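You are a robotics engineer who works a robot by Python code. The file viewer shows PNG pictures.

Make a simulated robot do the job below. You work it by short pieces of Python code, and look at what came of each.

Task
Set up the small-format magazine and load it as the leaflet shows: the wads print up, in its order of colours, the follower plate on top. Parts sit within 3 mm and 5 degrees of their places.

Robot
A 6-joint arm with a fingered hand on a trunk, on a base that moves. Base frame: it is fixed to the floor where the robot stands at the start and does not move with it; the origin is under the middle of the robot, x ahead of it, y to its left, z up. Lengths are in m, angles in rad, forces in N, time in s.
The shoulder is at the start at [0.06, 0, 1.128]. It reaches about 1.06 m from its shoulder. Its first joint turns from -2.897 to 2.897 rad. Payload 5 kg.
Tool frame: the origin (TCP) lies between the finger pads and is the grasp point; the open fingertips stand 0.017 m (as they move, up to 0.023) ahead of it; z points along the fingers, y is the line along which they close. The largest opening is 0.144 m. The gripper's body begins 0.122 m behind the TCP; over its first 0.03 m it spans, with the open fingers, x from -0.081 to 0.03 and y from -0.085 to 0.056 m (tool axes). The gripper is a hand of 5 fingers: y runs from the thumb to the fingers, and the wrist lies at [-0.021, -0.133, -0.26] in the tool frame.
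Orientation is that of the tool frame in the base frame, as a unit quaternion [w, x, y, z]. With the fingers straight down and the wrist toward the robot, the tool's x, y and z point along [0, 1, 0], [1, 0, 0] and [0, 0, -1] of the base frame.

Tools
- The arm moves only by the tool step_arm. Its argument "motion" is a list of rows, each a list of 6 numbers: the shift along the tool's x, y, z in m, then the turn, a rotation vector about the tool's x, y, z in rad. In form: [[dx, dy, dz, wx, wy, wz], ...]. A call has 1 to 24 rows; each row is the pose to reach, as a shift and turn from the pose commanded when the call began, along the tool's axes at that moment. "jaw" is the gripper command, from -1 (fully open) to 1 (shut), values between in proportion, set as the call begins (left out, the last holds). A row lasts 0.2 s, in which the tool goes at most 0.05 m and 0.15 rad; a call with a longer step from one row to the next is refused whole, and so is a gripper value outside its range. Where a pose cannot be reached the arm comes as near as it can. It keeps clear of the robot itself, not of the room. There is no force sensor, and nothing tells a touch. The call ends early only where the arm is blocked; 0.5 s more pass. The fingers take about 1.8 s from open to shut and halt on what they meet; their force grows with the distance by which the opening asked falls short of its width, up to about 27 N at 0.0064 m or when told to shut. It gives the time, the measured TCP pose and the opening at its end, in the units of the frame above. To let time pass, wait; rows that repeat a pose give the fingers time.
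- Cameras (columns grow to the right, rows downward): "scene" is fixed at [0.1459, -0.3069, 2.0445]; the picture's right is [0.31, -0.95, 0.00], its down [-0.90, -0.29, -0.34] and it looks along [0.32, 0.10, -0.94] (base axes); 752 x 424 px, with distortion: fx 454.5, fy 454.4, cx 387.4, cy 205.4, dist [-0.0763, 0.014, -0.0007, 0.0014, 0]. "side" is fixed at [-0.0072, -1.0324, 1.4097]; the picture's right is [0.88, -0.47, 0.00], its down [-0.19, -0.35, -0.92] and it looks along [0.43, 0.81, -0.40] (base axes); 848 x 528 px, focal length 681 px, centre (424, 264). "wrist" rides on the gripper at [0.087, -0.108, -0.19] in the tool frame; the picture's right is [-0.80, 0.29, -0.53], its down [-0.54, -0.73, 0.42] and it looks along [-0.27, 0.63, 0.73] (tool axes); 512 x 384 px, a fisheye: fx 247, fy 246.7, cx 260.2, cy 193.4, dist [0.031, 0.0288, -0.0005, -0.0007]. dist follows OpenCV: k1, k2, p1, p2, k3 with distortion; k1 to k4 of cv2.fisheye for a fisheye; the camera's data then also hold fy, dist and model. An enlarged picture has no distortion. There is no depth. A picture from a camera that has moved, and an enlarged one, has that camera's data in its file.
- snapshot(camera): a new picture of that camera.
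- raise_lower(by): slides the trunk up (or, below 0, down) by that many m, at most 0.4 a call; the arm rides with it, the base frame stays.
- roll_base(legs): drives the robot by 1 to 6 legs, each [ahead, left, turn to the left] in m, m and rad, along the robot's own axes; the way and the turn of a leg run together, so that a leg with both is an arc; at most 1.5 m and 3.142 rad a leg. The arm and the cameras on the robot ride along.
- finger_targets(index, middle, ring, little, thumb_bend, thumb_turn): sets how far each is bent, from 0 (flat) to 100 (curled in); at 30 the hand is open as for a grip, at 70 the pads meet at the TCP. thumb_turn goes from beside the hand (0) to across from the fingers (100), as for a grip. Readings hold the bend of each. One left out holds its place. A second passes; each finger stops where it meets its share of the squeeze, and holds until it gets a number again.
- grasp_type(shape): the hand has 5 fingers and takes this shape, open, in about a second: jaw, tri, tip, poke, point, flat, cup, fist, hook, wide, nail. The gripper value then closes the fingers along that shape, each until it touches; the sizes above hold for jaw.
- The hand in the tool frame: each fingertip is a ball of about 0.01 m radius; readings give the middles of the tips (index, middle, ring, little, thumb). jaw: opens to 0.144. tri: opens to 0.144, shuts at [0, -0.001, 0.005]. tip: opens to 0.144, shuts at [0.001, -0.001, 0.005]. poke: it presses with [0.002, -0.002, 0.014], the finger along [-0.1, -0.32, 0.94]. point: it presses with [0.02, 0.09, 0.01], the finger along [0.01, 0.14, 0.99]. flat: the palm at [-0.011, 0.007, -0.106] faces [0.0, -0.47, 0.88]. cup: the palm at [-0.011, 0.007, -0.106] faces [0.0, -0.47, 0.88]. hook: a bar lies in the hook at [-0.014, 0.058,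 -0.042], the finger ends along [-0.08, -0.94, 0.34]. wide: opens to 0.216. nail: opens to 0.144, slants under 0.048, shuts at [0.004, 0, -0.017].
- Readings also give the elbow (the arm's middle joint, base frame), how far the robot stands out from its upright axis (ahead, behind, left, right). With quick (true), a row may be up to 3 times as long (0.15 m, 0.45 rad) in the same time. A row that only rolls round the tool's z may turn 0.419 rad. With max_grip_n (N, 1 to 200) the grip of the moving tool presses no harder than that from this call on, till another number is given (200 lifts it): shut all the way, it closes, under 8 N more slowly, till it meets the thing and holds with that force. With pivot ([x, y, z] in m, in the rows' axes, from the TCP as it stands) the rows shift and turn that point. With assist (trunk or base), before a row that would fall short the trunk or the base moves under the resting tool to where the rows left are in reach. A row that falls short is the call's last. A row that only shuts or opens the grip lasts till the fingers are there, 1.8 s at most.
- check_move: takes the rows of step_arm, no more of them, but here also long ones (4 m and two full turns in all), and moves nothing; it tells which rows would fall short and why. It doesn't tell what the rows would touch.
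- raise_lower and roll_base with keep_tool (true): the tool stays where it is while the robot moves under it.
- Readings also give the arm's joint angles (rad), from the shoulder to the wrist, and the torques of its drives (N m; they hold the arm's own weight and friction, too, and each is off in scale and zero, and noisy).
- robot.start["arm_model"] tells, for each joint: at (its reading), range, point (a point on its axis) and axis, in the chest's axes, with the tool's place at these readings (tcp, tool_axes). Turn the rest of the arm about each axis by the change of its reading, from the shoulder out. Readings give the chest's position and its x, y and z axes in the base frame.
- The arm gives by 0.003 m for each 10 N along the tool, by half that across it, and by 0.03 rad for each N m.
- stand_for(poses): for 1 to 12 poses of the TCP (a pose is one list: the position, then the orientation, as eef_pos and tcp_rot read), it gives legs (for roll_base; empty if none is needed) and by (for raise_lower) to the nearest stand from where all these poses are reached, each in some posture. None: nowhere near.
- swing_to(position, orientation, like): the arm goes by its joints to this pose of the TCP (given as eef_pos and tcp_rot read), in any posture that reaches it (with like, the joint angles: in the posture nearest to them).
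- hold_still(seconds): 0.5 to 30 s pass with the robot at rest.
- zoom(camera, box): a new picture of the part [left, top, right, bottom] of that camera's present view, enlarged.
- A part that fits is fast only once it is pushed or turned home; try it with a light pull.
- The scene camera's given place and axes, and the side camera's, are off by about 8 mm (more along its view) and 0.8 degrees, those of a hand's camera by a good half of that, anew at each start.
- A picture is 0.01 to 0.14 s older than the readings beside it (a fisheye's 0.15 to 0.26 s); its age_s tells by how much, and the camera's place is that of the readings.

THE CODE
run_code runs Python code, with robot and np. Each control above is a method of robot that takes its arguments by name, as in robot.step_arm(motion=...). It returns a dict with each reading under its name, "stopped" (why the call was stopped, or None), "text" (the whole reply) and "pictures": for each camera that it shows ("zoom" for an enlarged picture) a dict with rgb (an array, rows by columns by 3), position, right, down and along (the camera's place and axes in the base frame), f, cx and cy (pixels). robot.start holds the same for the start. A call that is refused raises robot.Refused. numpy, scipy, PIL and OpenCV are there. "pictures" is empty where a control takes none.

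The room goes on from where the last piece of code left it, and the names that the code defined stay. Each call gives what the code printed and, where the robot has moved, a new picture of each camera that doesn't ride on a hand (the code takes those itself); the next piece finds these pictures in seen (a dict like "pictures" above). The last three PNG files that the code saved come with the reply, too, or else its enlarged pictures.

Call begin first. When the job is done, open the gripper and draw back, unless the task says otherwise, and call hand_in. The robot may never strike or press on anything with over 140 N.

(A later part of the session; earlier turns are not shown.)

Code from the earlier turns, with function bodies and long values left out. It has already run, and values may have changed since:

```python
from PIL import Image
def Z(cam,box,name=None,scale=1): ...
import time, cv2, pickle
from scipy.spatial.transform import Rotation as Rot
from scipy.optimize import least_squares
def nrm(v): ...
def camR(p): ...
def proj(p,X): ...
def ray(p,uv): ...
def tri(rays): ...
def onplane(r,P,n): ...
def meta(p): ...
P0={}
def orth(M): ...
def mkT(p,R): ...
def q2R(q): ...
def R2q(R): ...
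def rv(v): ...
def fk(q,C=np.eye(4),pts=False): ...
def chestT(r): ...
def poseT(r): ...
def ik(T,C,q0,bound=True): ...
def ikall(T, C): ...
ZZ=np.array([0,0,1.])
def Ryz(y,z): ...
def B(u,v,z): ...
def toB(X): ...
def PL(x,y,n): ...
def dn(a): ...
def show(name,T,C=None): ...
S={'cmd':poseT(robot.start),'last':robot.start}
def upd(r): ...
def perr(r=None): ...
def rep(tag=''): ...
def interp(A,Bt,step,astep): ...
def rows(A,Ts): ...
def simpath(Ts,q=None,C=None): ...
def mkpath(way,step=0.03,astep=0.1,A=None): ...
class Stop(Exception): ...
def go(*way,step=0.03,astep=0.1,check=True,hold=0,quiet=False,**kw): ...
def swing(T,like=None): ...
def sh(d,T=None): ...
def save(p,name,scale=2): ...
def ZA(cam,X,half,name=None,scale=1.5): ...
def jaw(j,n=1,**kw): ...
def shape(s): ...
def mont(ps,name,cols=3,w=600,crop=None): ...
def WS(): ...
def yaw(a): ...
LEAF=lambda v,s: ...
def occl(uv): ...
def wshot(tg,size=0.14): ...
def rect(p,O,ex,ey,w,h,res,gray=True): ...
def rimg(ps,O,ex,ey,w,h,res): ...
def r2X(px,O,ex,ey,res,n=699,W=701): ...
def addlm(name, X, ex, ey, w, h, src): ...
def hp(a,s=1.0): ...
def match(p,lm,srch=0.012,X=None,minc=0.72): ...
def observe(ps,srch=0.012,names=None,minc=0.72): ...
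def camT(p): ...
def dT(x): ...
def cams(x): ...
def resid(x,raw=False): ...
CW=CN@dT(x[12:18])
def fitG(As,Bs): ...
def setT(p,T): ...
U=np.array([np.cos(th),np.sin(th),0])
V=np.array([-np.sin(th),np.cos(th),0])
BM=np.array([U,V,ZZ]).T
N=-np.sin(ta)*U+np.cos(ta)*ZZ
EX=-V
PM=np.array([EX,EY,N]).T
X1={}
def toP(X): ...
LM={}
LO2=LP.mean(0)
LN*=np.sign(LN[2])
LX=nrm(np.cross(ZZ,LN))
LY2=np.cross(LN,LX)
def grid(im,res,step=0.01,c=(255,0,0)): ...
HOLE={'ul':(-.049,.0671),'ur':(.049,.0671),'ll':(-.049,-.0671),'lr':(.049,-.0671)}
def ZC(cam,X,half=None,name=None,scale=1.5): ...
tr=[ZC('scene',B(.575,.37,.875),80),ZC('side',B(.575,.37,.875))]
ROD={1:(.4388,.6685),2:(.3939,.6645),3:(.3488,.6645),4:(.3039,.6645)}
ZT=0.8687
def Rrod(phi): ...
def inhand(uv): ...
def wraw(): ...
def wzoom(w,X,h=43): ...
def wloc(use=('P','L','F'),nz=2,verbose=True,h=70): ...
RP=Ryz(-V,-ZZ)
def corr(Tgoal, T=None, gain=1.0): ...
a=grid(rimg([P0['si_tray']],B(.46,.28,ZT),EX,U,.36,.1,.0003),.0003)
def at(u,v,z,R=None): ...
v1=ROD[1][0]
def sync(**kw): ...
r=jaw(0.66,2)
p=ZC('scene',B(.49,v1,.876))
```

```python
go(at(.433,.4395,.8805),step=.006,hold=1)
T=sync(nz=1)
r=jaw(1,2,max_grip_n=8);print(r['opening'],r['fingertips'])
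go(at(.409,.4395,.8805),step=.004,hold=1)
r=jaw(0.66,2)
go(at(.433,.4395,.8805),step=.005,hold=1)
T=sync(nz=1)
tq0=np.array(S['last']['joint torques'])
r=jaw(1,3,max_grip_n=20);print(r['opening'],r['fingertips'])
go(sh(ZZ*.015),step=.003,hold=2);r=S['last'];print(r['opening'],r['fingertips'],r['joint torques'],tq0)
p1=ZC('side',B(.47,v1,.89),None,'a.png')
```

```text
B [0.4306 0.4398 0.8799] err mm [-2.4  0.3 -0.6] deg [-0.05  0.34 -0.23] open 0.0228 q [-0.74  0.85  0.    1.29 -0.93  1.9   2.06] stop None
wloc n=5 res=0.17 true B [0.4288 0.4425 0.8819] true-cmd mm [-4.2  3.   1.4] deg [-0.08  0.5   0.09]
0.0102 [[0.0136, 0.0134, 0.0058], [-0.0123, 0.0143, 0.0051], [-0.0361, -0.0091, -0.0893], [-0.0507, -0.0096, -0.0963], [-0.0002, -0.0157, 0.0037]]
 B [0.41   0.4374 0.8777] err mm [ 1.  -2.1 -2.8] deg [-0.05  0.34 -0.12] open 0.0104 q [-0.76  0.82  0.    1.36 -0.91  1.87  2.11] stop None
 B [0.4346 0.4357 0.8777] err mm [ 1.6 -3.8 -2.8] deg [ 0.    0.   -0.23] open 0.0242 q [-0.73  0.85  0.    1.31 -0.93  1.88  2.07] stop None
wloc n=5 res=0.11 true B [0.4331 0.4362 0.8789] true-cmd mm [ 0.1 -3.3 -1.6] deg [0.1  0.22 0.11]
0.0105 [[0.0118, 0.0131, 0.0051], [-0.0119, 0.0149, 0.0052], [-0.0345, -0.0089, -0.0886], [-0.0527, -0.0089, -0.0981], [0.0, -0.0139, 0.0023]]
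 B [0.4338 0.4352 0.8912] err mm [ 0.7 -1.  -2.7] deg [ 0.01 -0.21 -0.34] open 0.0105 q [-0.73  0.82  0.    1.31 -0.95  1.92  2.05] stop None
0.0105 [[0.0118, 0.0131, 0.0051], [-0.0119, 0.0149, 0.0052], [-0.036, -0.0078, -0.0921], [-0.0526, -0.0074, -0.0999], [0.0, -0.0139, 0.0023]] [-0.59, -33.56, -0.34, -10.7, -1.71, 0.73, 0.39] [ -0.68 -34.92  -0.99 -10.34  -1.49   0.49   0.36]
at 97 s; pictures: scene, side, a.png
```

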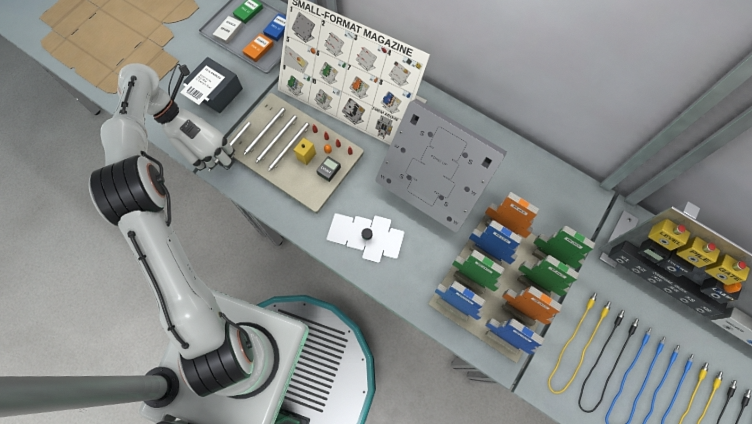

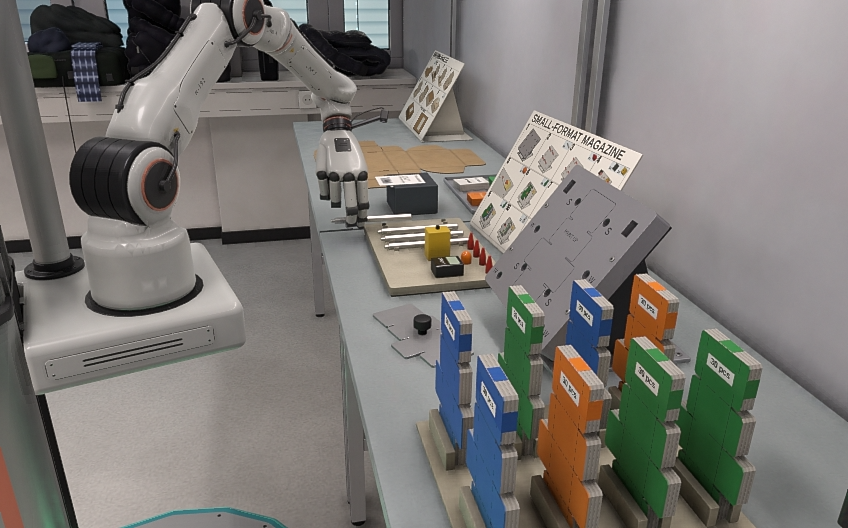

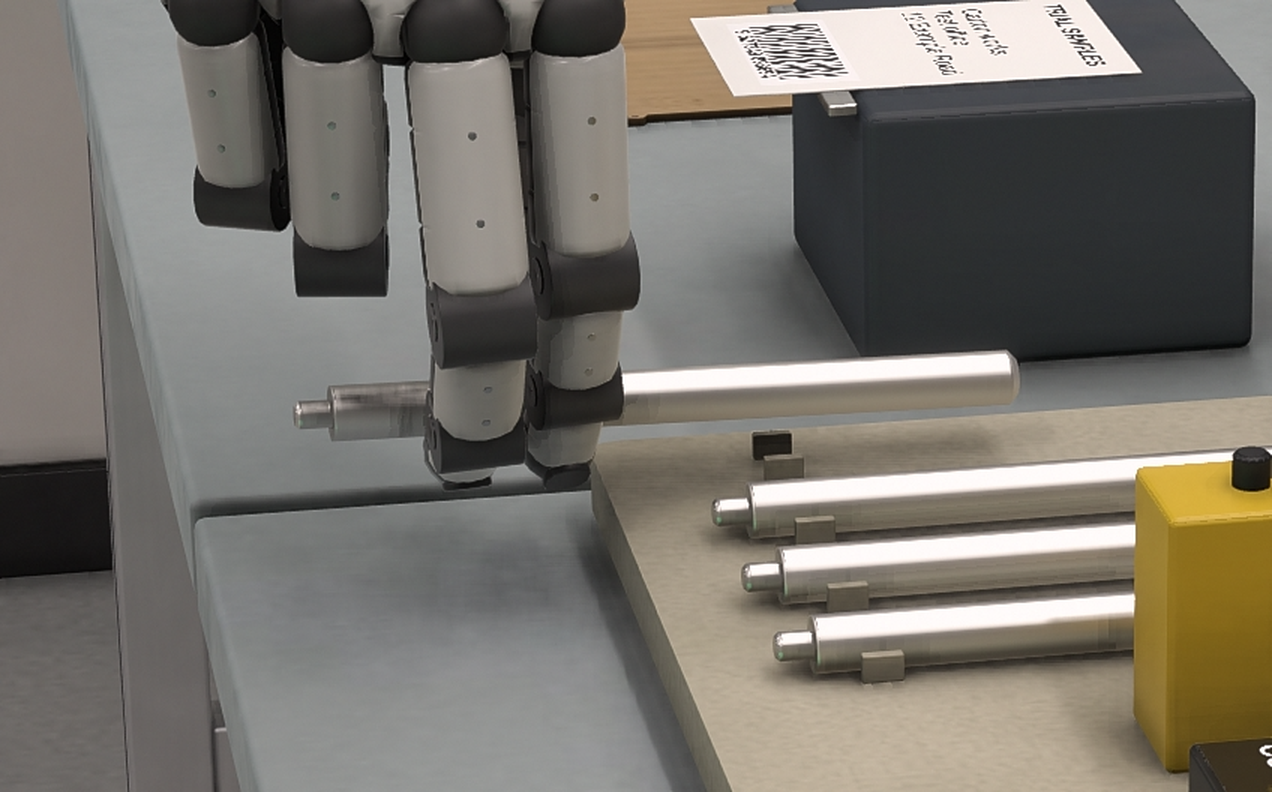

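```python
import inspect
def wloc(use=('P','L','F'),nz=2,verbose=True,h=70,sig=0.0002):
    w,Tr=wraw()
    cand=[]
    for k,l in LM.items():
        if not k.startswith(use): continue
        d=w['position']-l['X']
        if np.dot(nrm(d),np.cross(l['ex'],l['ey']))<0.3: continue
        uv=proj(w,l['X'])[0]
        if 25<uv[0]<490 and 10<uv[1]<374 and not inhand(uv): cand.append(uv)
    cand=np.array(cand);ps=[]
    for _ in range(nz):
        if len(cand)==0: break
        best=None
        for cx in range(h+20,512-h-20,15):
            for cy in range(h,384-h+1,15):
                m=(np.abs(cand-[cx,cy])<h-12).all(1);sco=m.sum()-0.002*np.hypot(cx-260,cy-193)
                if best is None or sco>best[0]: best=(sco,(cx,cy),m)
        if best[2].sum()==0: break
        ps.append(wzoom(w,best[1],h));cand=cand[~best[2]]
    o=observe(ps,.006,use,0.78)
    ks=list(o);T2=poseT(S['last'])
    D=np.linalg.inv(Tr)@T2;x2=np.r_[D[:3,3],Rot.from_matrix(D[:3,:3]).as_rotvec()]/2
    T=Tr@dT(x2);res=np.nan
    if len(ks)>=2:
        XX=np.array([LM[k]['X'] for k in ks]);dd=np.array([o[k][0] for k in ks])
        def f(x):
            Tc=Tr@dT(x)@CW;c=(XX-Tc[:3,3])@Tc[:3,:3];e=c-dd*np.linalg.norm(c,axis=1,keepdims=True)
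            return np.r_[e.ravel()/sig,(x-x2)/np.array([.0006]*3+[.002]*3)]
        s=least_squares(f,x2,loss='soft_l1',f_scale=1.5,x_scale=.001);T=Tr@dT(s.x)
        res=np.median(np.linalg.norm(s.fun[:-6].reshape(-1,3),axis=1))*sig*1000
    S['T']=T;S['w']=setT(w,T@CW);S['wps']=[setT(p,T@CW) for p in ps]
    if verbose: print(f'wloc n={len(ks)} res={res:.2f} true B',toB(T[:3,3]).round(4),'true-cmd mm',(toB(T[:3,3]-S['cmd'][:3,3])*1000).round(1),'deg',np.degrees(toB(Rot.from_matrix(T[:3,:3]@S['cmd'][:3,:3].T).as_rotvec())).round(2))
    return T
def strip(p,E,d,s0,s1,half=.016,res=.0001):
    M=E+d*(s0+s1)/2;l=nrm(np.cross(d,M-p['position']))
    im,m=rect(p,M,d,l,s1-s0,2*half,res,False);return im,m,M,l
def cylview(p,E,d,s0,s1,r=.007,srch=.007,seg=.006):
    res=.0001;half=r+srch+.002
    im,m,M,l=strip(p,E,d,s0,s1,half,res);H,W=m.shape
    ns=max(2,int((s1-s0)/seg));G_=[];ss=[]
    for k in range(ns):
        a,b=k*W//ns,(k+1)*W//ns
        if m[:,a:b].mean()<.9: continue
        pr=np.log(im[:,a:b].mean(1).clip(0)+25);g=np.linalg.norm(np.gradient(cv2.GaussianBlur(pr,(1,0),0,sigmaY=1.5),axis=0),axis=1)
        G_.append(np.sqrt(np.minimum(g,.08)));ss.append(((a+b)/2-W/2)*res)
    G_=np.array(G_);ss=np.array(ss);t=-(np.arange(H)-H//2)*res
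    offs=np.arange(-srch,srch+1e-9,.00005)
    SC=np.array([np.interp(offs-r,t[::-1],g[::-1])*np.interp(offs+r,t[::-1],g[::-1])+.25*(np.interp(offs-r,t[::-1],g[::-1])**2+np.interp(offs+r,t[::-1],g[::-1])**2) for g in G_])
    best=(-1,0,0)
    for sl in np.arange(-.12,.1201,.002):
        tot=sum(np.interp(offs+sl*s_,offs,sc_,left=0,right=0) for s_,sc_ in zip(ss,SC));i=tot.argmax()
        if tot[i]>best[0]: best=(tot[i],offs[i],sl)
    _,o,sl=best
    return [M+d*s_+l*(o+sl*s_) for s_ in (ss.min(),ss.max())]
def cylfit(views,E,d,r=.007,it=2,srch=.007):
    # views: (picture,s0,s1), s counted from E along d
    for k in range(it):
        rays=[]
        for p,s0,s1 in views:
            for X in cylview(p,E,d,s0,s1,r,srch if k==0 else .003): rays.append((p['position'],nrm(X-p['position']),(X-E)@d))
        a=nrm(np.cross(d,[.3,.5,.8]));b=np.cross(d,a)
        def f(x):
            E2=E+a*x[0]+b*x[1];d2=nrm(d+a*x[2]+b*x[3])
            return np.array([np.dot(E2-o,nrm(np.cross(d2,w_))) for o,w_,_ in rays]+list(x*[.01,.01,.001,.001]))
        s=least_squares(f,np.zeros(4),x_scale=[.001,.001,.01,.01]);x=s.x
        E,d=E+a*x[0]+b*x[1],nrm(d+a*x[2]+b*x[3])
    return E,d,s.fun[:-4]*1000
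def stripimg(p,E,d,s0,s1,r=.007,marks=(0,)):
    res=.000125;im,m,M,l=strip(p,E,d,s0,s1,.016,res);im=np.clip(im*m[...,None],0,255).astype(np.uint8);H,W=m.shape
    for t in (-r,r): im[int(round(H//2+t/res)),(np.arange(W)//12)%2==0]=(255,0,0)
    for s_ in marks:
        i=int(round(W//2+(s_-(s0+s1)/2)/res))
        if 0<=i<W: im[(np.arange(H)//8)%2==0,i]=(0,255,0)
    for k in range(int(np.ceil(s0/.005)),int(s1/.005)+1):
        i=int(round(W//2+(k*.005-(s0+s1)/2)/res))
        if 0<=i<W: im[:(16 if k%2==0 else 8),i]=(255,255,0)
    return im
def vstack(ims,name):
    W=max(i.shape[1] for i in ims);Image.fromarray(np.vstack([np.pad(i,((0,4),(0,W-i.shape[1]),(0,0))) for i in ims])).save(name)
go(at(.46,.40,.99),step=.012,hold=1)
T=sync()
E=T[:3,3]+T[:3,:3]@np.array([.13,0,.003]);d=-T[:3,0]
ps=[ZC('scene',E+d*.07),ZC('side',E+d*.08),wzoom(S['w'],E+d*.05,60)]
E,d,rs=cylfit([(p,.004,.095) for p in ps],E,d);print(rs.round(2))
print('in tool',T[:3,:3].T@(E-T[:3,3]),T[:3,:3].T@d)
vstack([stripimg(p,E,d,-.015,.19,marks=(0,.176)) for p in ps],'a.png')
```

```text
B [0.461  0.4008 0.9893] err mm [ 1.   0.8 -0.7] deg [ 0.    0.   -0.23] open 0.0107 q [-0.66  0.67  0.    1.31 -1.08  2.09  1.86] stop None
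wloc n=17 res=0.12 true B [0.4614 0.4023 0.9867] true-cmd mm [ 1.4  2.3 -3.3] deg [-0.   -0.03 -0.21]
[-1.01 -1.01  0.9   0.9   0.69  0.69]
in tool [ 0.13   -0.0044  0.0026] [-0.9986  0.0413 -0.0315]
at 99 s; pictures: scene, side, a.png
```

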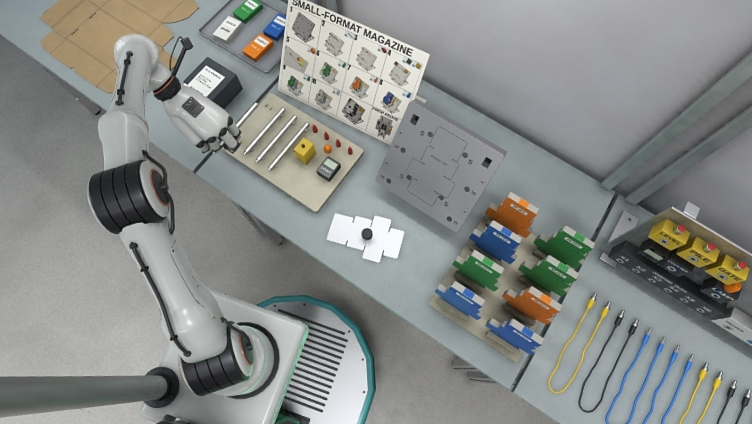

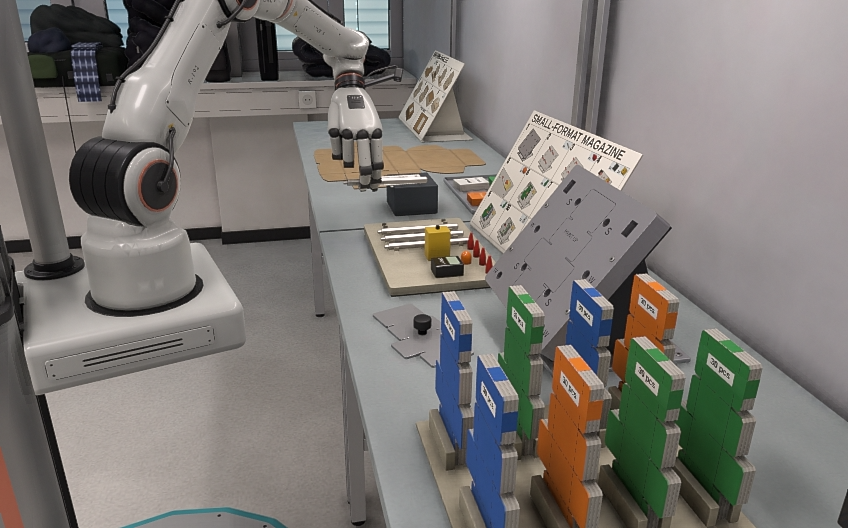

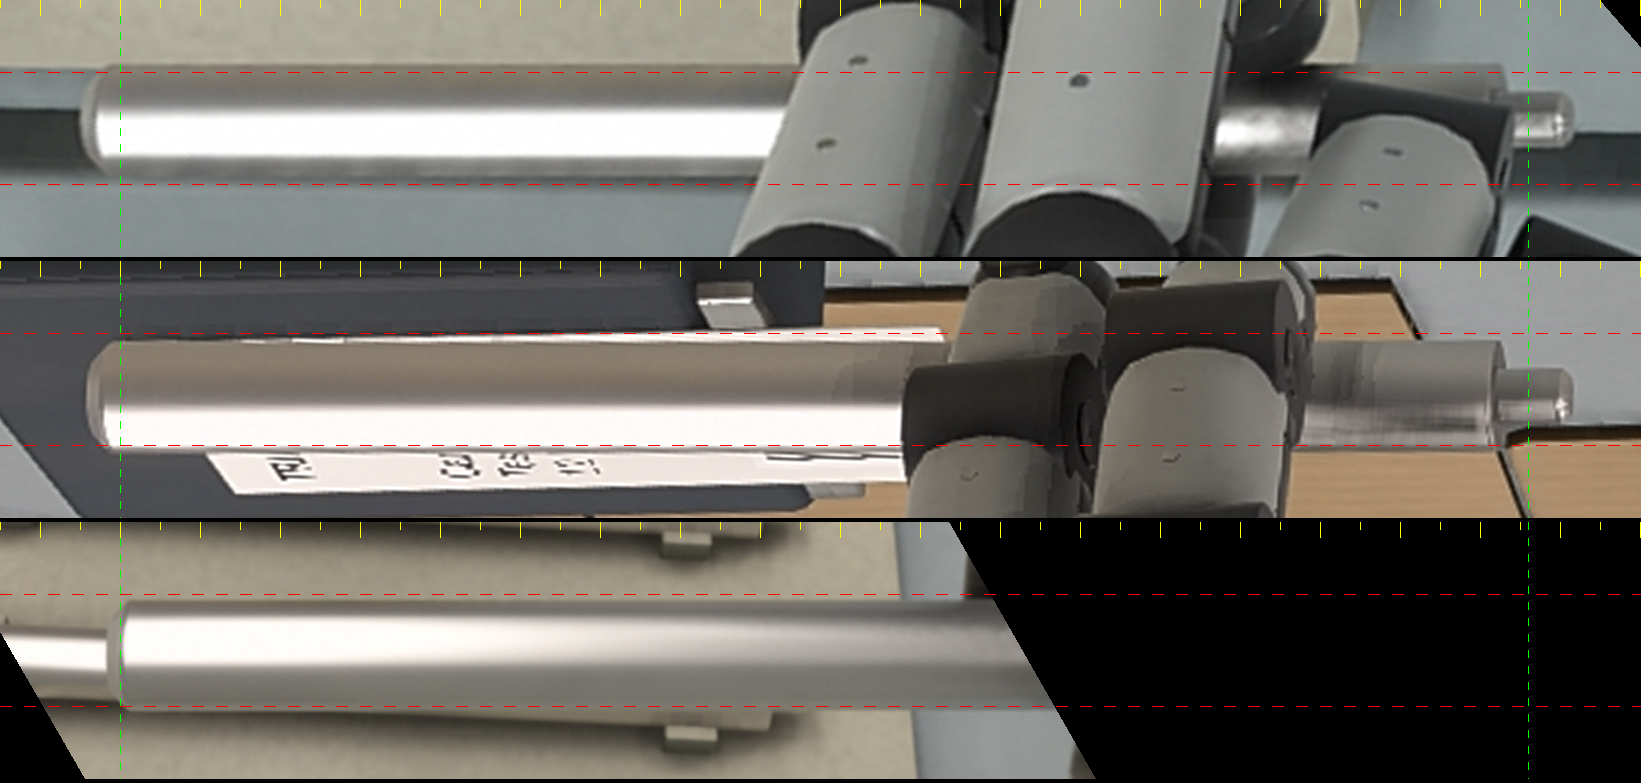

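```python
E,d,rs=cylfit([(p,.004,.085) for p in ps[:2]],E,d);E=E-d*.0035
Tr=poseT(S['last']);S['cmd']=Tr.copy()
RT=(Tr[:3,:3].T@(E-Tr[:3,3]),Tr[:3,:3].T@d);print(RT)
def caps(a,b,r,n=None):
    a,b=np.array(a,float),np.array(b,float);n=n or max(2,int(np.linalg.norm(b-a)/(r*.7))+1)
    return [np.r_[a+(b-a)*t,r] for t in np.linspace(0,1,n)]
def handS(shape_='tri',g=.014):
    h=g/2+.01;s=[]
    s+=caps((0,-h,.004),(0,-h-.024+.15*(h-.017),-.028),.0115)+caps((0,-h-.024+.15*(h-.017),-.028),(0,-.058-.45*(h-.017),-.075),.0125)+caps((0,-.058-.45*(h-.017),-.075),(0,-.047,-.13),.02)
    def fing(x,xk):
        if shape_=='tip': dip=(x,h+.011,-.02);pip=(xk,.038+.6*(h-.017),-.052)
        else: dip=(x,h+.021,-.012);pip=(xk,.058+.3*(h-.017),-.046)
        return caps((x,h,.006),dip,.0115)+caps(dip,pip,.0115)+caps(pip,(xk,.043,-.10),.012)
    def curl(x,z): return caps((x,.043,-.10),(x,.048,z),.012)+caps((x,.048,z),(x+.004,.012,z-.002),.012)+caps((x+.004,.012,z-.002),(x+.006,-.008,z-.026),.011)
    s+=fing(0.001 if shape_=='tip' else .012,.014)
    s+=curl(-.016,-.042) if shape_=='tip' else fing(-.012,-.014)
    s+=curl(-.04,-.052)+curl(-.063,-.064)
    for x in (.012,-.016,-.04,-.063): s+=caps((x,.036,-.107),(x*.8-.005,-.04,-.155),.02)
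    s+=caps((-.021,-.07,-.178),(-.021,-.1,-.216),.042)+[np.r_[-.021,-.133,-.26,.062]]+[np.r_[.087,-.108,-.19,.022]]+caps((0,-.1,-.2),(.08,-.115,-.2),.012)
    return np.array(s)
OBS={}
def box(name,c,R,half): OBS[name]=('b',np.array(c),R,np.array(half))
def cyl(name,a,b,r): OBS[name]=('c',np.array(a),np.array(b),r)
box('table',B(.675,0,.825),BM,(.33,1.5,.025));box('wall',B(1.1,0,1.2),BM,(.1,1.5,1))
box('tray',B(.575,.293,.86),BM,(.115,.175,.009));box('plate',PL(0,-.012,-.016),PM,(.131,.127,.016));box('stand',B(.74,-.1007,.9),BM,(.08,.09,.05))
box('leaflet',LO2+LY2*.0-LN*.004,np.array([LX,LY2,LN]).T,(.235,.165,.004))
box('yellow',B(.58,.2432,.904),BM,(.022,.018,.035));box('counter',B(.5793,.1626,.882),BM,(.027,.022,.013));box('printer',B(.575,.66,.89),BM,(.065,.07,.045))
cyl('lamp',B(.629,.2075,.875),B(.629,.2075,.885),.011)
TIP={i+1:(.6596,v) for i,v in enumerate((.2731,.2316,.19,.1483))}
for i,(u_,v_) in TIP.items(): cyl(f'tip{i}',B(u_,v_,.87),B(u_,v_,.899),.007)
for i in (2,3,4): cyl(f'rod{i}',B(.485,ROD[i][0],.8757),B(.66,ROD[i][0],.8757),.007)
WAD={k:toB(X1['w'+k]) for k in 'ABCDEFGH'}
for k,w_ in WAD.items():
    box('wad'+k,B(w_[0],w_[1],.955),BM,(.009,.046,.1));box('wadw'+k,B(w_[0],w_[1],.92),BM,(.009,.065,.03))
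cyl('knob',B(.4874,-.0315,.85),B(.4874,-.0315,.872),.012)
def sdist(P,o):
    if o[0]=='b':
        q=np.abs((P-o[1])@o[2])-o[3];return np.linalg.norm(np.maximum(q,0),axis=1)+np.minimum(q.max(1),0)
    ab=o[2]-o[1];t=np.clip((P-o[1])@ab/(ab@ab),0,1);return np.linalg.norm(P-o[1]-t[:,None]*ab,axis=1)-o[3]
def clear(Ts,sph,skip=(),qs=None,n=4):
    best={}
    for i,T in enumerate(Ts):
        P=sph[:,:3]@T[:3,:3].T+T[:3,3];R_=sph[:,3]
        if qs is not None:
            J=fk(qs[i],chestT(S['last']),True)[1];A_=np.array(caps(J[3],J[5],.06)+caps(J[1],J[3],.075));P=np.r_[P,A_[:,:3]];R_=np.r_[R_,A_[:,3]]
        for k,o in OBS.items():
            if k.startswith(tuple(skip)) and skip: continue
            dd=sdist(P,o)-R_;j=dd.argmin()
            if k not in best or dd[j]<best[k][0]: best[k]=(dd[j],i,sph[j,:3].round(3).tolist() if j<len(sph) else 'arm')
    return [(k,round(v[0]*1000,1),v[1],v[2]) for k,v in sorted(best.items(),key=lambda kv:kv[1][0])[:n]]
def plan(way,sph,skip=(),A=None,q=None):
    Ts=mkpath(way,.015,.06,A);ok,i,q,e,qs=simpath(Ts,q)
    print('reach',ok,i,len(Ts),q.round(2),'min|q6|',np.abs(np.array(qs)[:,5]).min().round(2) if qs else '','max|q6|',np.abs(np.array(qs)[:,5]).max().round(2) if qs else '','min q4',np.array(qs)[:,3].min().round(2) if qs else '')
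    for c in clear(Ts[:len(qs)],sph,skip,qs): print('   ',c)
    return q
def rotto(a,b):
    ax=np.cross(a,b);s=np.linalg.norm(ax);return np.eye(3) if s<1e-9 else rv(ax/s*np.arctan2(s,np.dot(a,b)))
def rodpose(h,n_,phi=55):
    R=Rrod(phi);R=rotto(R@RT[1],N)@R;return mkT(PL(*HOLE[h],n_)-R@RT[0],R)
def rodS(): return np.r_[handS(),np.array(caps(RT[0]+RT[1]*.007,RT[0]+RT[1]*.178,.007))]
def mid(A,Bt,t): return mkT(A[:3,3]*(1-t)+Bt[:3,3]*t,A[:3,:3]@rv(t*Rot.from_matrix(A[:3,:3].T@Bt[:3,:3]).as_rotvec()))
G1=rodpose('lr',.05);m=mid(S['cmd'],G1,.5);m[:3,3]=B(.45,.15,1.07)
way=[m,G1,rodpose('lr',.008)]
q=plan(way,rodS());plan([rodpose('lr',-.03)],handS(),A=way[-1],q=q)
```

```text
(array([ 0.134 , -0.004 ,  0.0037]), array([-0.9985,  0.0432, -0.0335]))
reach True 42 42 [ 0.03  0.56  0.    1.94 -2.14  2.14  1.17] min|q6| 2.11 max|q6| 2.41 min q4 1.34
    ('plate', np.float64(8.0), 41, [0.127, -0.004, 0.003])
    ('stand', np.float64(27.3), 41, [0.127, -0.004, 0.003])
    ('yellow', np.float64(64.0), 9, [0.127, -0.004, 0.003])
    ('rod3', np.float64(96.5), 0, [0.012, 0.017, 0.006])
reach True 3 3 [ 0.04  0.67  0.    1.83 -2.15  2.12  1.17] min|q6| 2.12 max|q6| 2.13 min q4 1.83
    ('plate', np.float64(20.6), 2, [0.087, -0.108, -0.19])
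    ('stand', np.float64(70.7), 2, [0.087, -0.108, -0.19])
    ('tip4', np.float64(98.4), 2, [0.087, -0.108, -0.19])
    ('yellow', np.float64(99.2), 2, [-0.021, -0.133, -0.26])
at 99 s; pictures: none, as the robot has not moved
```

```python
go(m,G1,step=.02,astep=.07,max_grip_n=27)
go(rodpose('lr',.012),step=.008,hold=1)
def rodmeas(h,s1=.09,sv=(.004,.004),img=True,ends=True):
    global RE,RD,RPS
    T=poseT(S['last']);E=T[:3,3]+T[:3,:3]@RT[0];d=T[:3,:3]@RT[1]
    RPS=[ZC('scene',E+d*.06),ZC('side',E+d*.075)]
    s0=max(0,-toP(E)[2]+.004)
    E,d,rs=cylfit([(p,s0+a,s1) for p,a in zip(RPS,sv)],E,d)
    RE,RD=E,d;e=toP(E);dp=d@PM;x=e-dp*e[2]/dp[2]
    print('rod end',(e*1000).round(2),'off at plate',((x[:2]-HOLE[h])*1000).round(2),'off at end',((e[:2]-HOLE[h])*1000).round(2),'tilt deg',np.degrees(dp[:2]).round(2),'in tool',(T[:3,:3].T@(E-T[:3,3])).round(4),(T[:3,:3].T@d).round(3))
    if img: vstack([stripimg(p,E,d,-.02,.19,marks=(0,.176)) for p in RPS],'a.png')
rodmeas('lr');save(RPS[0],'b.png',1.5)
```

```text
B [ 0.5014 -0.1488  1.0817] err mm [-2.8  0.7  2.3] deg [ 0.2   0.09 -0.22] open 0.0002 q [ 0.    0.44  0.    2.05 -2.14  2.16  1.14] stop None
 B [ 0.5304 -0.1504  1.0572] err mm [-3.7 -0.8  1.2] deg [ 0.2   0.09 -0.22] open 0.0002 q [ 0.02  0.55  0.    1.96 -2.14  2.14  1.16] stop None
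rod end [ 50.06 -57.27  15.69] off at plate [ 0.9  11.33] off at end [1.06 9.83] tilt deg [ 0.58 -5.46] in tool [ 0.1345  0.0053 -0.0028] [-0.999 -0.029  0.032]
at 108 s; pictures: scene, side, a.png, b.png
```

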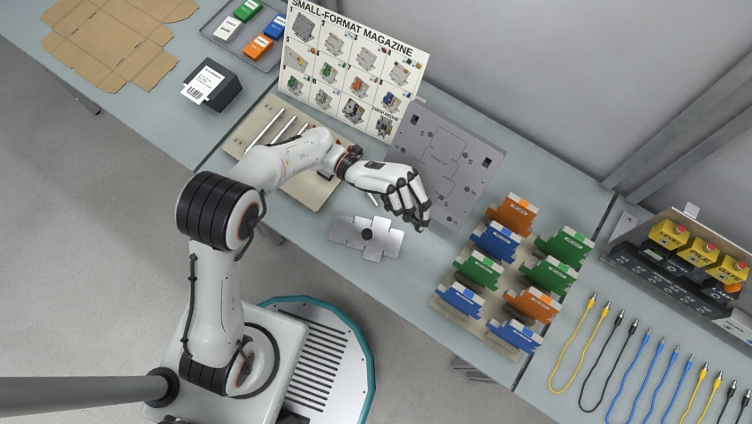

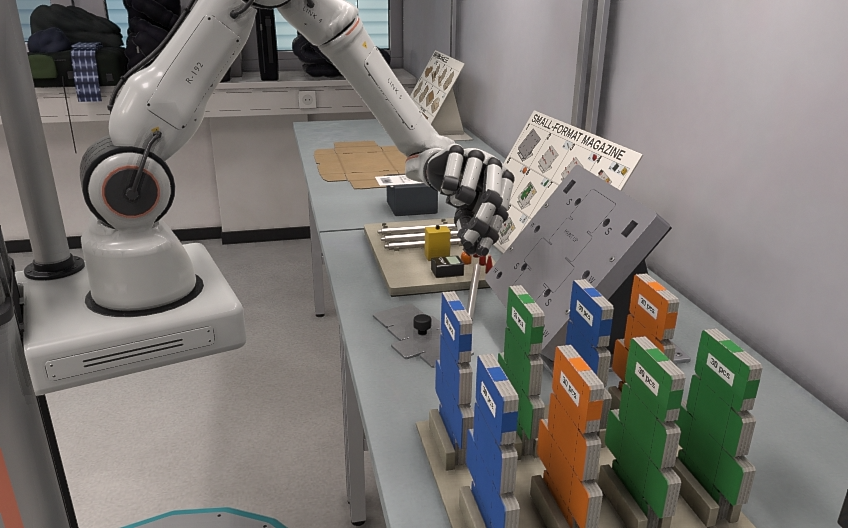

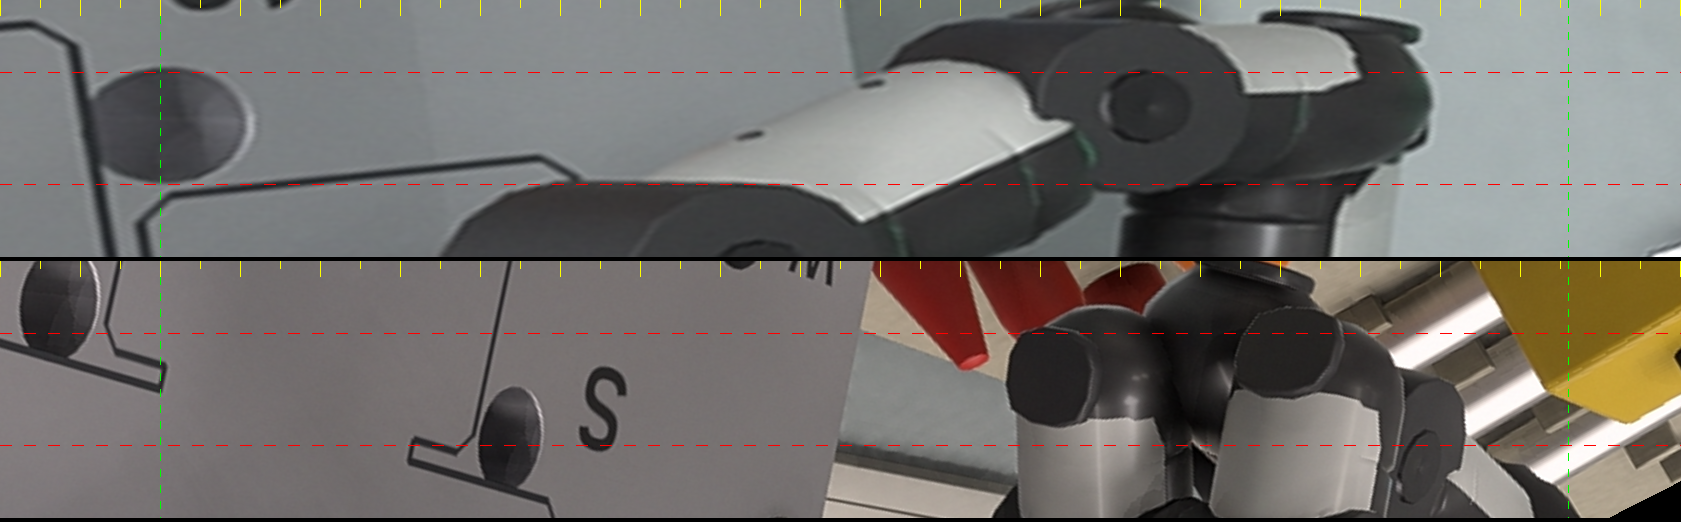

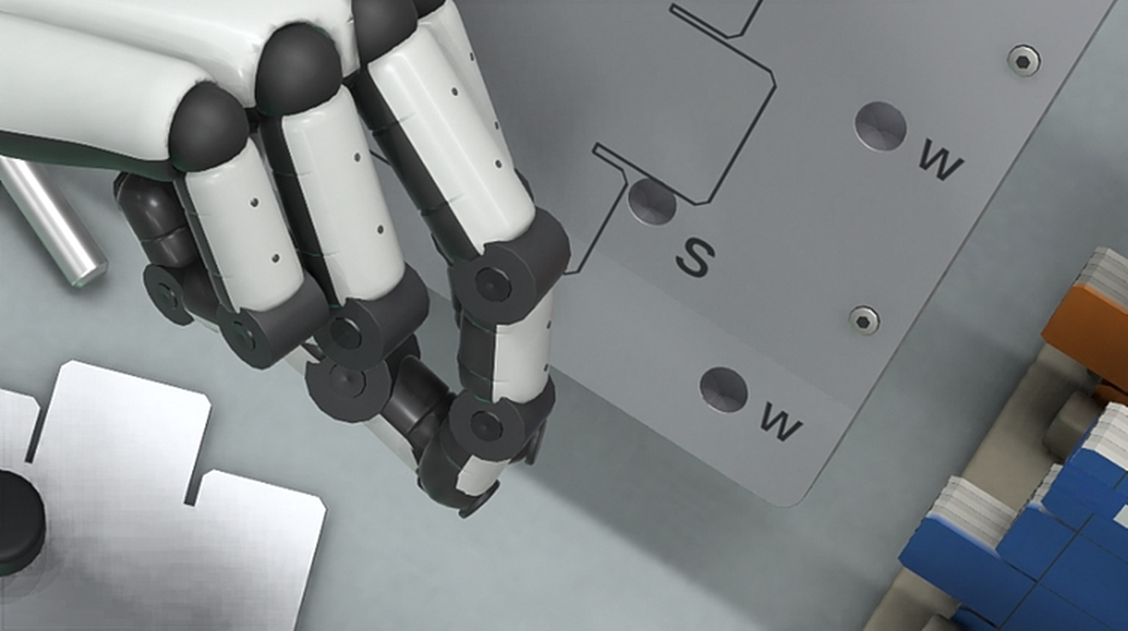

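```python
S['cmd']=poseT(S['last'])
go(sh(ZZ*.08-U*.03))
go(mkT(B(.50,-.2,1.17),Ryz(U,-ZZ)))
p=ZC('scene',B(.56,.12,.87),100,'a.png',2);p2=ZC('side',B(.56,.12,.87),90,'b.png',1.7)
```

```text
B [ 0.5015 -0.1517  1.137 ] err mm [ 1.1 -1.3 -0.2] deg [ 0.11 -0.06  0.14] open 0.0002 q [ 0.    0.32  0.    2.05 -2.18  2.19  1.01] stop None
 B [ 0.5005 -0.199   1.1699] err mm [ 0.5  1.  -0.1] deg [-0.21 -0.27 -0.34] open 0.0002 q [ 0.92 -0.17  0.    1.97  0.23  1.01 -1.16] stop None
at 114 s; pictures: scene, side, a.png, b.png
```

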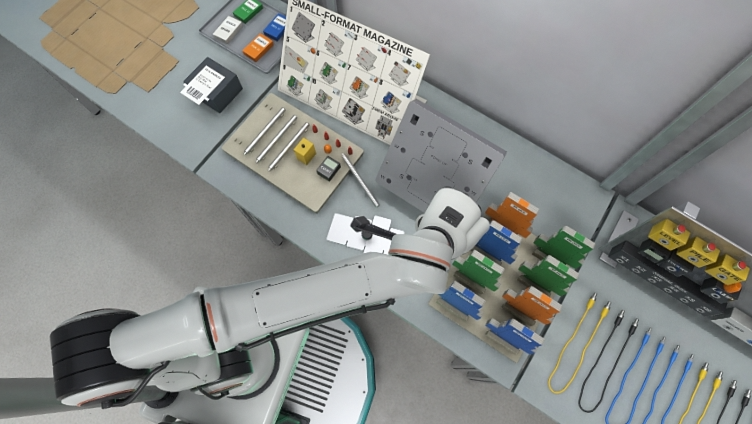

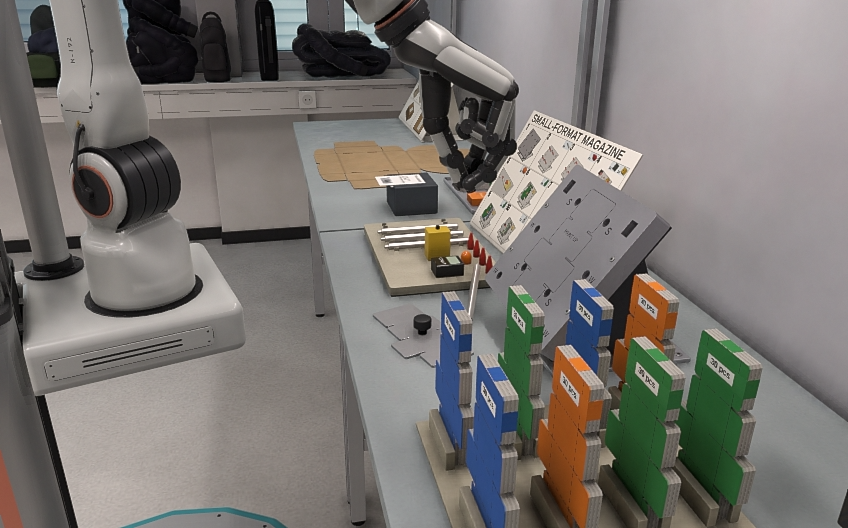

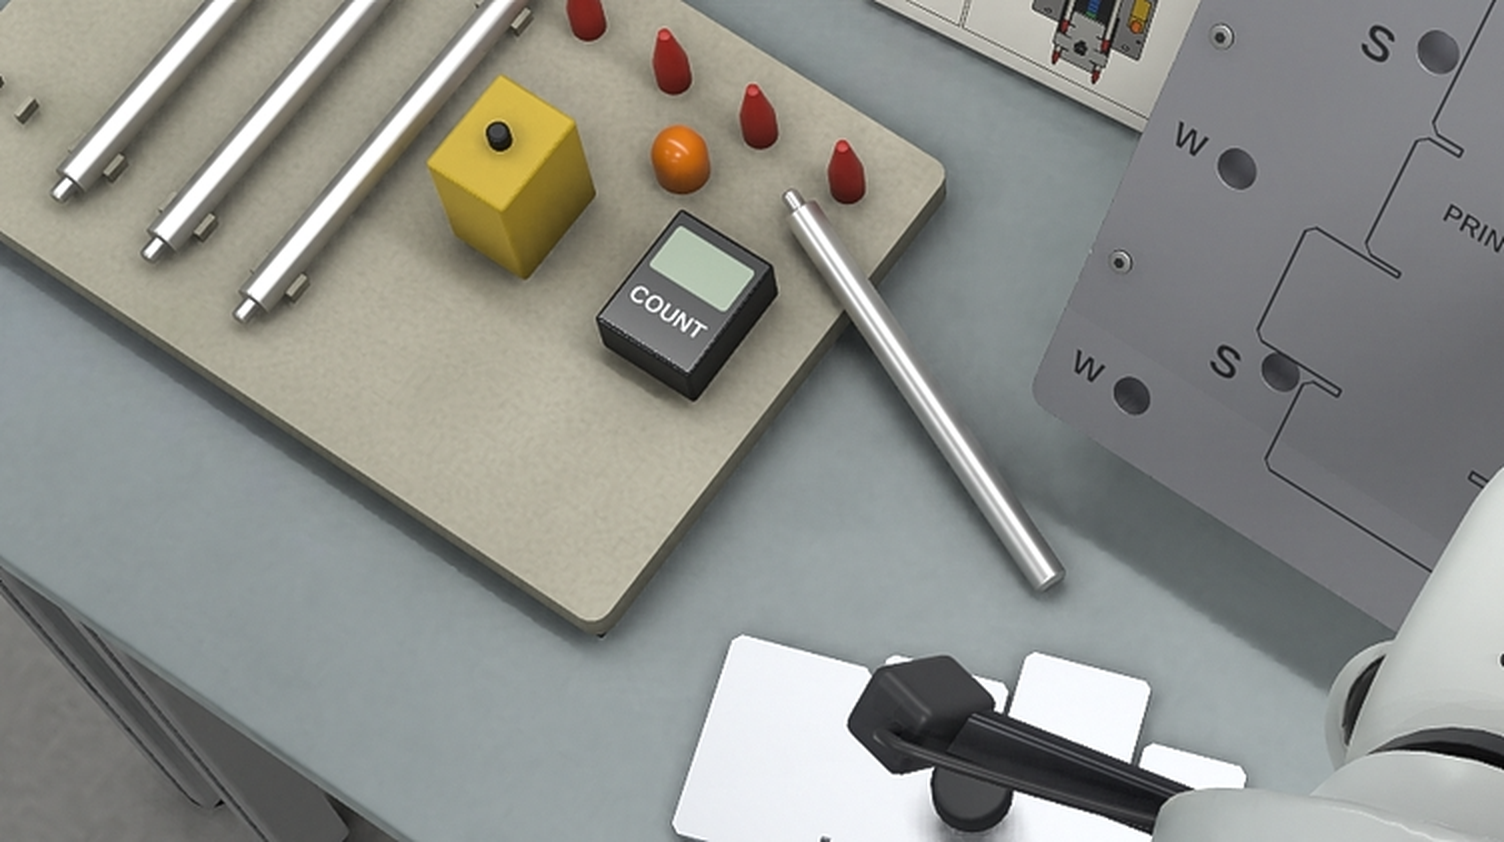

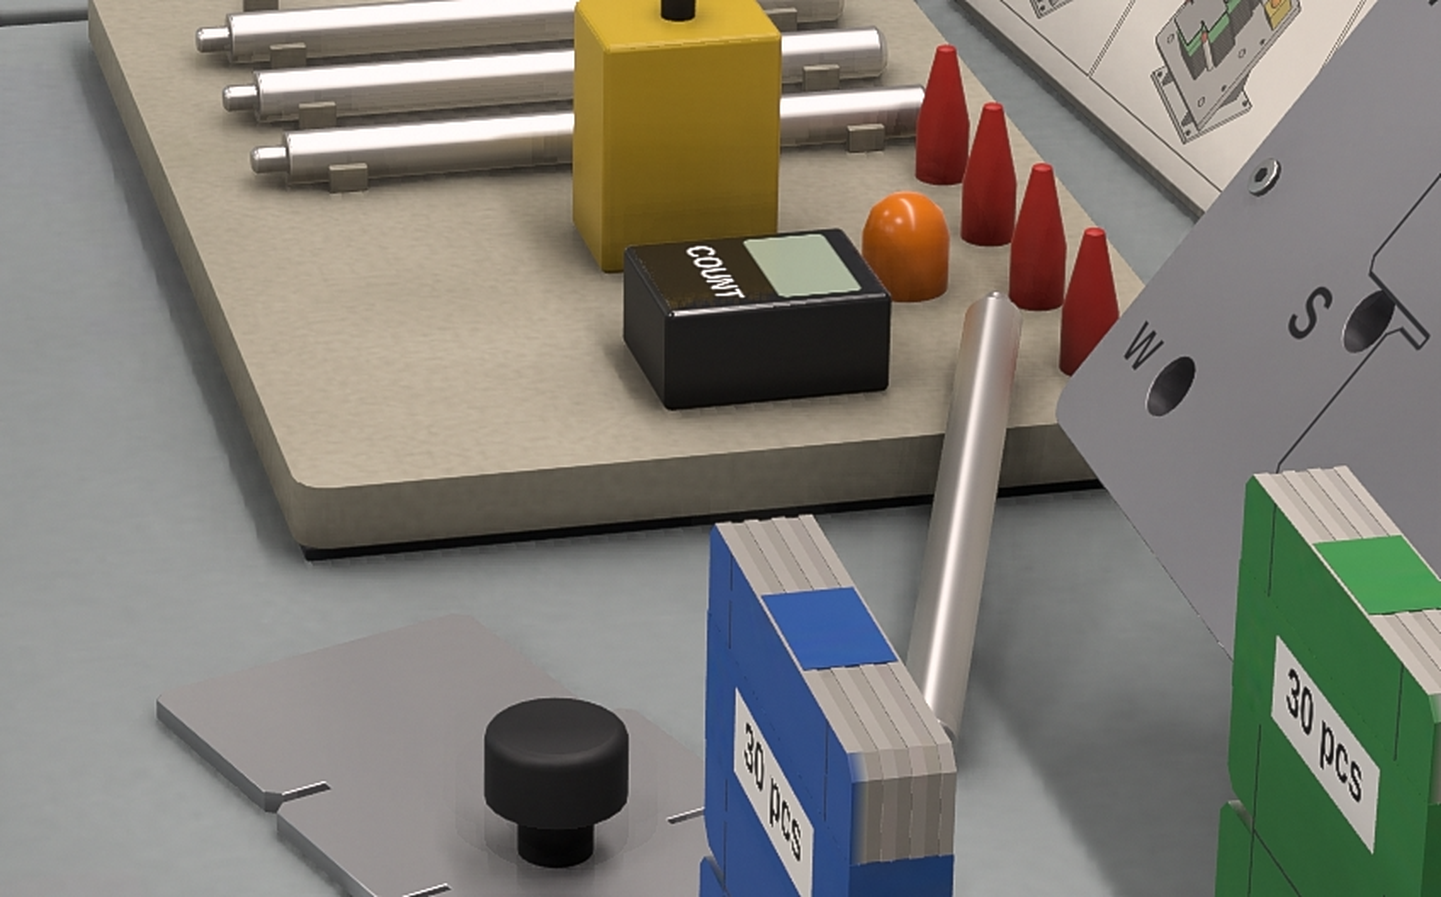

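```python
Ea,_=tri([ray(p,np.array((1050,581))/2),ray(p2,np.array((935,742))/1.7)]);Eb,_=tri([ray(p,np.array((790,192))/2),ray(p2,np.array((995,297))/1.7)])
E,d,rs=cylfit([(p,.01,.17),(p2,.04,.17)],Ea,nrm(Eb-Ea),r=.0069)
print(toB(E),toB(d),toB(Eb),np.linalg.norm(Eb-Ea))
vstack([stripimg(p_,E,d,-.015,.195,marks=(0,.176)) for p_ in (p,p2)],'a.png')
FE,FD=E,d
for sgn in (1,-1):
  for s_ in (.03,.05,.07,.088,.105,.12):
    for roll in (0,10,20,30):
        xx=-d*sgn;z0=nrm(-ZZ+xx*(ZZ@xx));y0=np.cross(z0,xx)
        away=y0*np.sign(y0@U);z=z0*np.cos(np.radians(roll))+away*np.sin(np.radians(roll))
        R=np.array([xx,np.cross(z,xx),z]).T;T=mkT(E+d*s_-z*.005,R)
        c=clear([T],handS('tri',.024),n=2)
        if c[0][1]>-1: print(sgn,s_,roll,[(a,float(b)) for a,b,_,_ in c])
```

```text
[ 0.5746 -0.0058  0.855 ] [0.3618 0.9199 0.1513] [0.6397 0.1601 0.8841] 0.180620117302182
at 114 s; pictures: a.png
```

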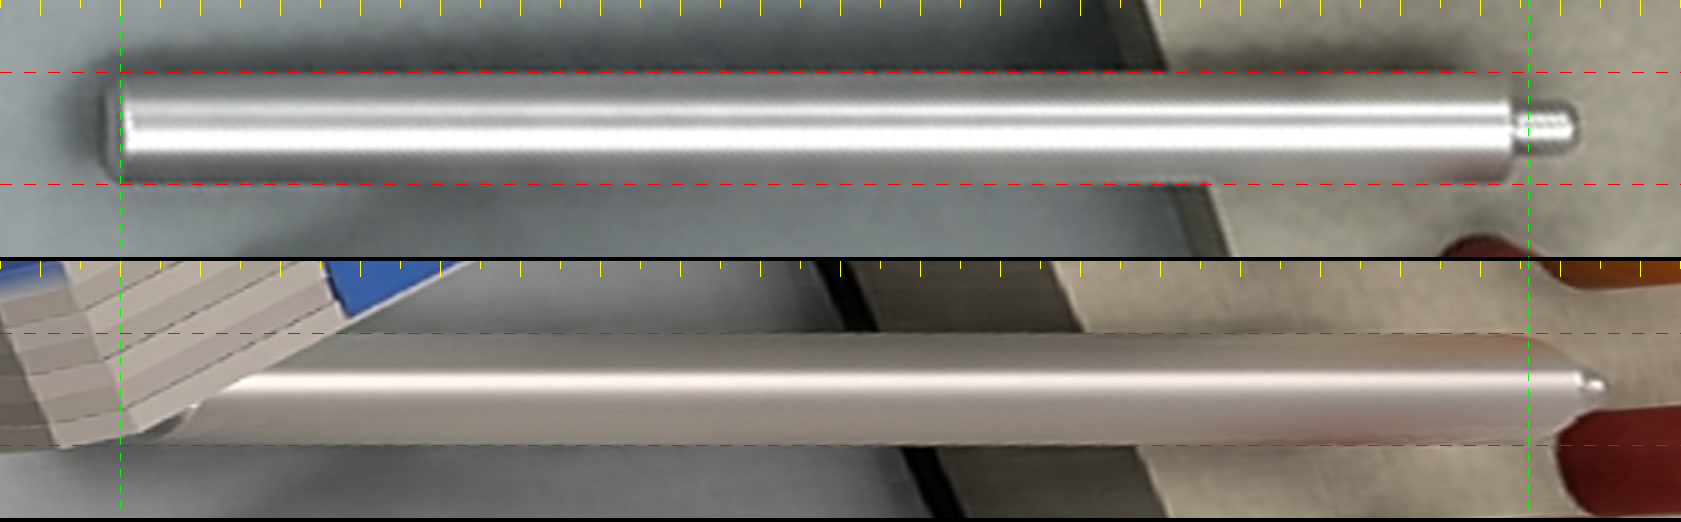

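```python
o=p['position']
Ea=onplane((o,nrm(FE-FD*.0015-o)),[0,0,.8568],ZZ);Eb=onplane((o,nrm(FE+FD*.1345-o)),[0,0,.876],ZZ)
FE,FD=Ea,nrm(Eb-Ea);E,d=FE,FD;print(toB(E),toB(d))
print('plate corner',toB(PL(-.131,-.139,0)),toB(PL(-.131,-.139,-.03)))
def fpose(sgn,s_,roll,zoff=.005):
    xx=-d*sgn;z0=nrm(-ZZ+xx*(ZZ@xx));y0=np.cross(z0,xx)
    away=y0*np.sign(y0@U);z=z0*np.cos(np.radians(roll))+away*np.sin(np.radians(roll))
    R=np.array([xx,np.cross(z,xx),z]).T;return mkT(E+d*s_-z*zoff,R)
for sgn in (1,-1):
  for s_ in (.088,.10,.11,.118):
    for roll in (0,10,20):
        c=clear([fpose(sgn,s_,roll)],handS('tri',.022),n=3)
        print(sgn,s_,roll,[(a,float(b),pp) for a,b,_,pp in c])
```

```text
[ 0.5734 -0.0076  0.8568] [0.3642 0.9206 0.141 ]
plate corner [0.6062 0.03   0.911 ] [0.6298 0.03   0.8925]
1 0.088 0 [('plate', -16.4, [-0.021, -0.133, -0.26]), ('table', 5.0, [0.012, 0.021, 0.006]), ('tray', 13.4, [-0.012, 0.028, 0.0])]
1 0.088 10 [('plate', -4.9, [0.0, -0.06, -0.075]), ('table', 1.4, [0.012, 0.021, 0.006]), ('tray', 10.1, [-0.012, 0.042, -0.012])]
1 0.088 20 [('table', -2.0, [0.012, 0.021, 0.006]), ('plate', 5.7, [0.0, -0.06, -0.075]), ('tray', 6.0, [-0.012, 0.042, -0.012])]
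1 0.1 0 [('plate', -18.8, [-0.021, -0.133, -0.26]), ('tray', 3.4, [-0.012, 0.021, 0.006]), ('table', 6.7, [0.012, 0.021, 0.006])]
1 0.1 10 [('tray', 1.1, [-0.012, 0.028, 0.0]), ('table', 3.1, [0.012, 0.021, 0.006]), ('plate', 6.2, [0.0, -0.06, -0.075])]
1 0.1 20 [('tray', -3.5, [-0.012, 0.042, -0.012]), ('table', -0.3, [0.012, 0.021, 0.006]), ('counter', 6.3, [-0.04, 0.048, -0.052])]
1 0.11 0 [('plate', -20.8, [-0.021, -0.133, -0.26]), ('tray', -4.7, [-0.012, 0.021, 0.006]), ('table', 8.1, [0.012, 0.021, 0.006])]
1 0.11 10 [('tray', -6.3, [-0.012, 0.021, 0.006]), ('table', 4.5, [0.012, 0.021, 0.006]), ('counter', 6.6, [-0.013, 0.051, -0.029])]
1 0.11 20 [('tray', -9.1, [-0.012, 0.028, 0.0]), ('table', 1.1, [0.012, 0.021, 0.006]), ('counter', 1.1, [-0.014, 0.059, -0.046])]
1 0.118 0 [('plate', -21.7, [-0.021, -0.133, -0.26]), ('tray', -6.4, [-0.012, 0.021, 0.006]), ('counter', 3.8, [-0.012, 0.042, -0.012])]
1 0.118 10 [('tray', -9.9, [-0.012, 0.021, 0.006]), ('counter', -0.1, [-0.013, 0.051, -0.029]), ('table', 5.7, [0.012, 0.021, 0.006])]
1 0.118 20 [('tray', -13.4, [-0.012, 0.021, 0.006]), ('counter', -5.8, [-0.014, 0.055, -0.038]), ('table', 2.2, [0.012, 0.021, 0.006])]
-1 0.088 0 [('plate', -27.2, [-0.04, 0.048, -0.052]), ('table', 5.0, [-0.012, 0.021, 0.006]), ('stand', 23.3, [-0.04, 0.048, -0.052])]
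-1 0.088 10 [('plate', -14.6, [-0.04, 0.048, -0.052]), ('table', 5.1, [0.0, -0.021, 0.004]), ('tray', 23.4, [0.0, -0.033, -0.012])]
-1 0.088 20 [('plate', -4.5, [-0.014, 0.059, -0.046]), ('table', 1.5, [0.0, -0.021, 0.004]), ('tray', 19.0, [0.0, -0.044, -0.028])]
-1 0.1 0 [('plate', -20.4, [-0.04, 0.047, -0.062]), ('table', 6.7, [-0.012, 0.021, 0.006]), ('tray', 14.6, [0.0, -0.021, 0.004])]
-1 0.1 10 [('plate', -16.6, [-0.04, 0.048, -0.052]), ('table', 6.8, [0.0, -0.021, 0.004]), ('tray', 13.1, [0.0, -0.027, -0.004])]
-1 0.1 20 [('plate', -4.8, [-0.04, 0.048, -0.052]), ('table', 3.2, [0.0, -0.021, 0.004]), ('tray', 10.3, [0.0, -0.033, -0.012])]
-1 0.11 0 [('plate', -19.2, [-0.063, 0.048, -0.064]), ('tray', 5.8, [0.0, -0.021, 0.004]), ('table', 8.1, [-0.012, 0.021, 0.006])]
-1 0.11 10 [('plate', -7.5, [-0.04, 0.047, -0.062]), ('tray', 4.8, [0.0, -0.021, 0.004]), ('table', 8.2, [0.0, -0.021, 0.004])]
-1 0.11 20 [('plate', -2.3, [-0.04, 0.048, -0.052]), ('tray', 2.6, [0.0, -0.033, -0.012]), ('table', 4.6, [0.0, -0.021, 0.004])]
-1 0.118 0 [('plate', -20.8, [-0.063, 0.048, -0.064]), ('tray', -0.7, [0.0, -0.021, 0.004]), ('table', 9.3, [-0.012, 0.021, 0.006])]
-1 0.118 10 [('plate', -6.8, [-0.063, 0.048, -0.064]), ('tray', -2.4, [0.0, -0.021, 0.004]), ('table', 9.3, [0.0, -0.021, 0.004])]
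-1 0.118 20 [('tray', -4.0, [0.0, -0.027, -0.004]), ('plate', 4.0, [-0.04, 0.048, -0.052]), ('table', 5.8, [0.0, -0.021, 0.004])]
at 114 s; pictures: none, as the robot has not moved
```

```python
GP=fpose(1,.096,13,.0055)
show('gp',GP)
print(clear([GP],handS('tri',.024),n=5))
PRE=sh(-GP[:3,2]*.06-U*.01,GP);PRE2=sh(-U*.07+ZZ*.08,PRE)
way=[mkT(B(.50,-.05,1.10),yaw(60)@Ryz(U,-ZZ)),mkT(B(.50,.03,1.03),yaw(120)@Ryz(U,dn(0))),PRE2,PRE,GP]
q=plan(way,handS('tri',.024))
```

```text
gp 
    [ 0.24  0.7   0.    1.52 -2.4  -1.52  0.69] elbow [0.31 0.03 1.37] wrist [0.67 0.04 1.16]
    [ 0.24  0.7   0.    1.52 -0.15  1.52  2.94] elbow [0.31 0.03 1.37] wrist [0.67 0.04 1.16]
[('table', np.float64(1.8), 0, [0.012, 0.022, 0.006]), ('tray', np.float64(2.6), 0, [-0.012, 0.036, -0.006]), ('plate', np.float64(4.0), 0, [0.0, -0.06, -0.075]), ('counter', np.float64(14.7), 0, [-0.04, 0.048, -0.052]), ('stand', np.float64(48.1), 0, [0.0, -0.06, -0.075])]
reach False 36 61 [ 0.42  0.33  0.    1.73 -0.12  1.84 -3.  ] min|q6| 1.04 max|q6| 1.86 min q4 1.72
    ('wadB', np.float64(119.6), 0, [-0.012, 0.022, 0.006])
    ('wadA', np.float64(126.9), 0, [0.0, -0.022, 0.004])
    ('plate', np.float64(134.3), 35, [0.0, -0.022, 0.004])
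    ('knob', np.float64(138.0), 35, [0.0, -0.022, 0.004])
at 114 s; pictures: none, as the robot has not moved
```

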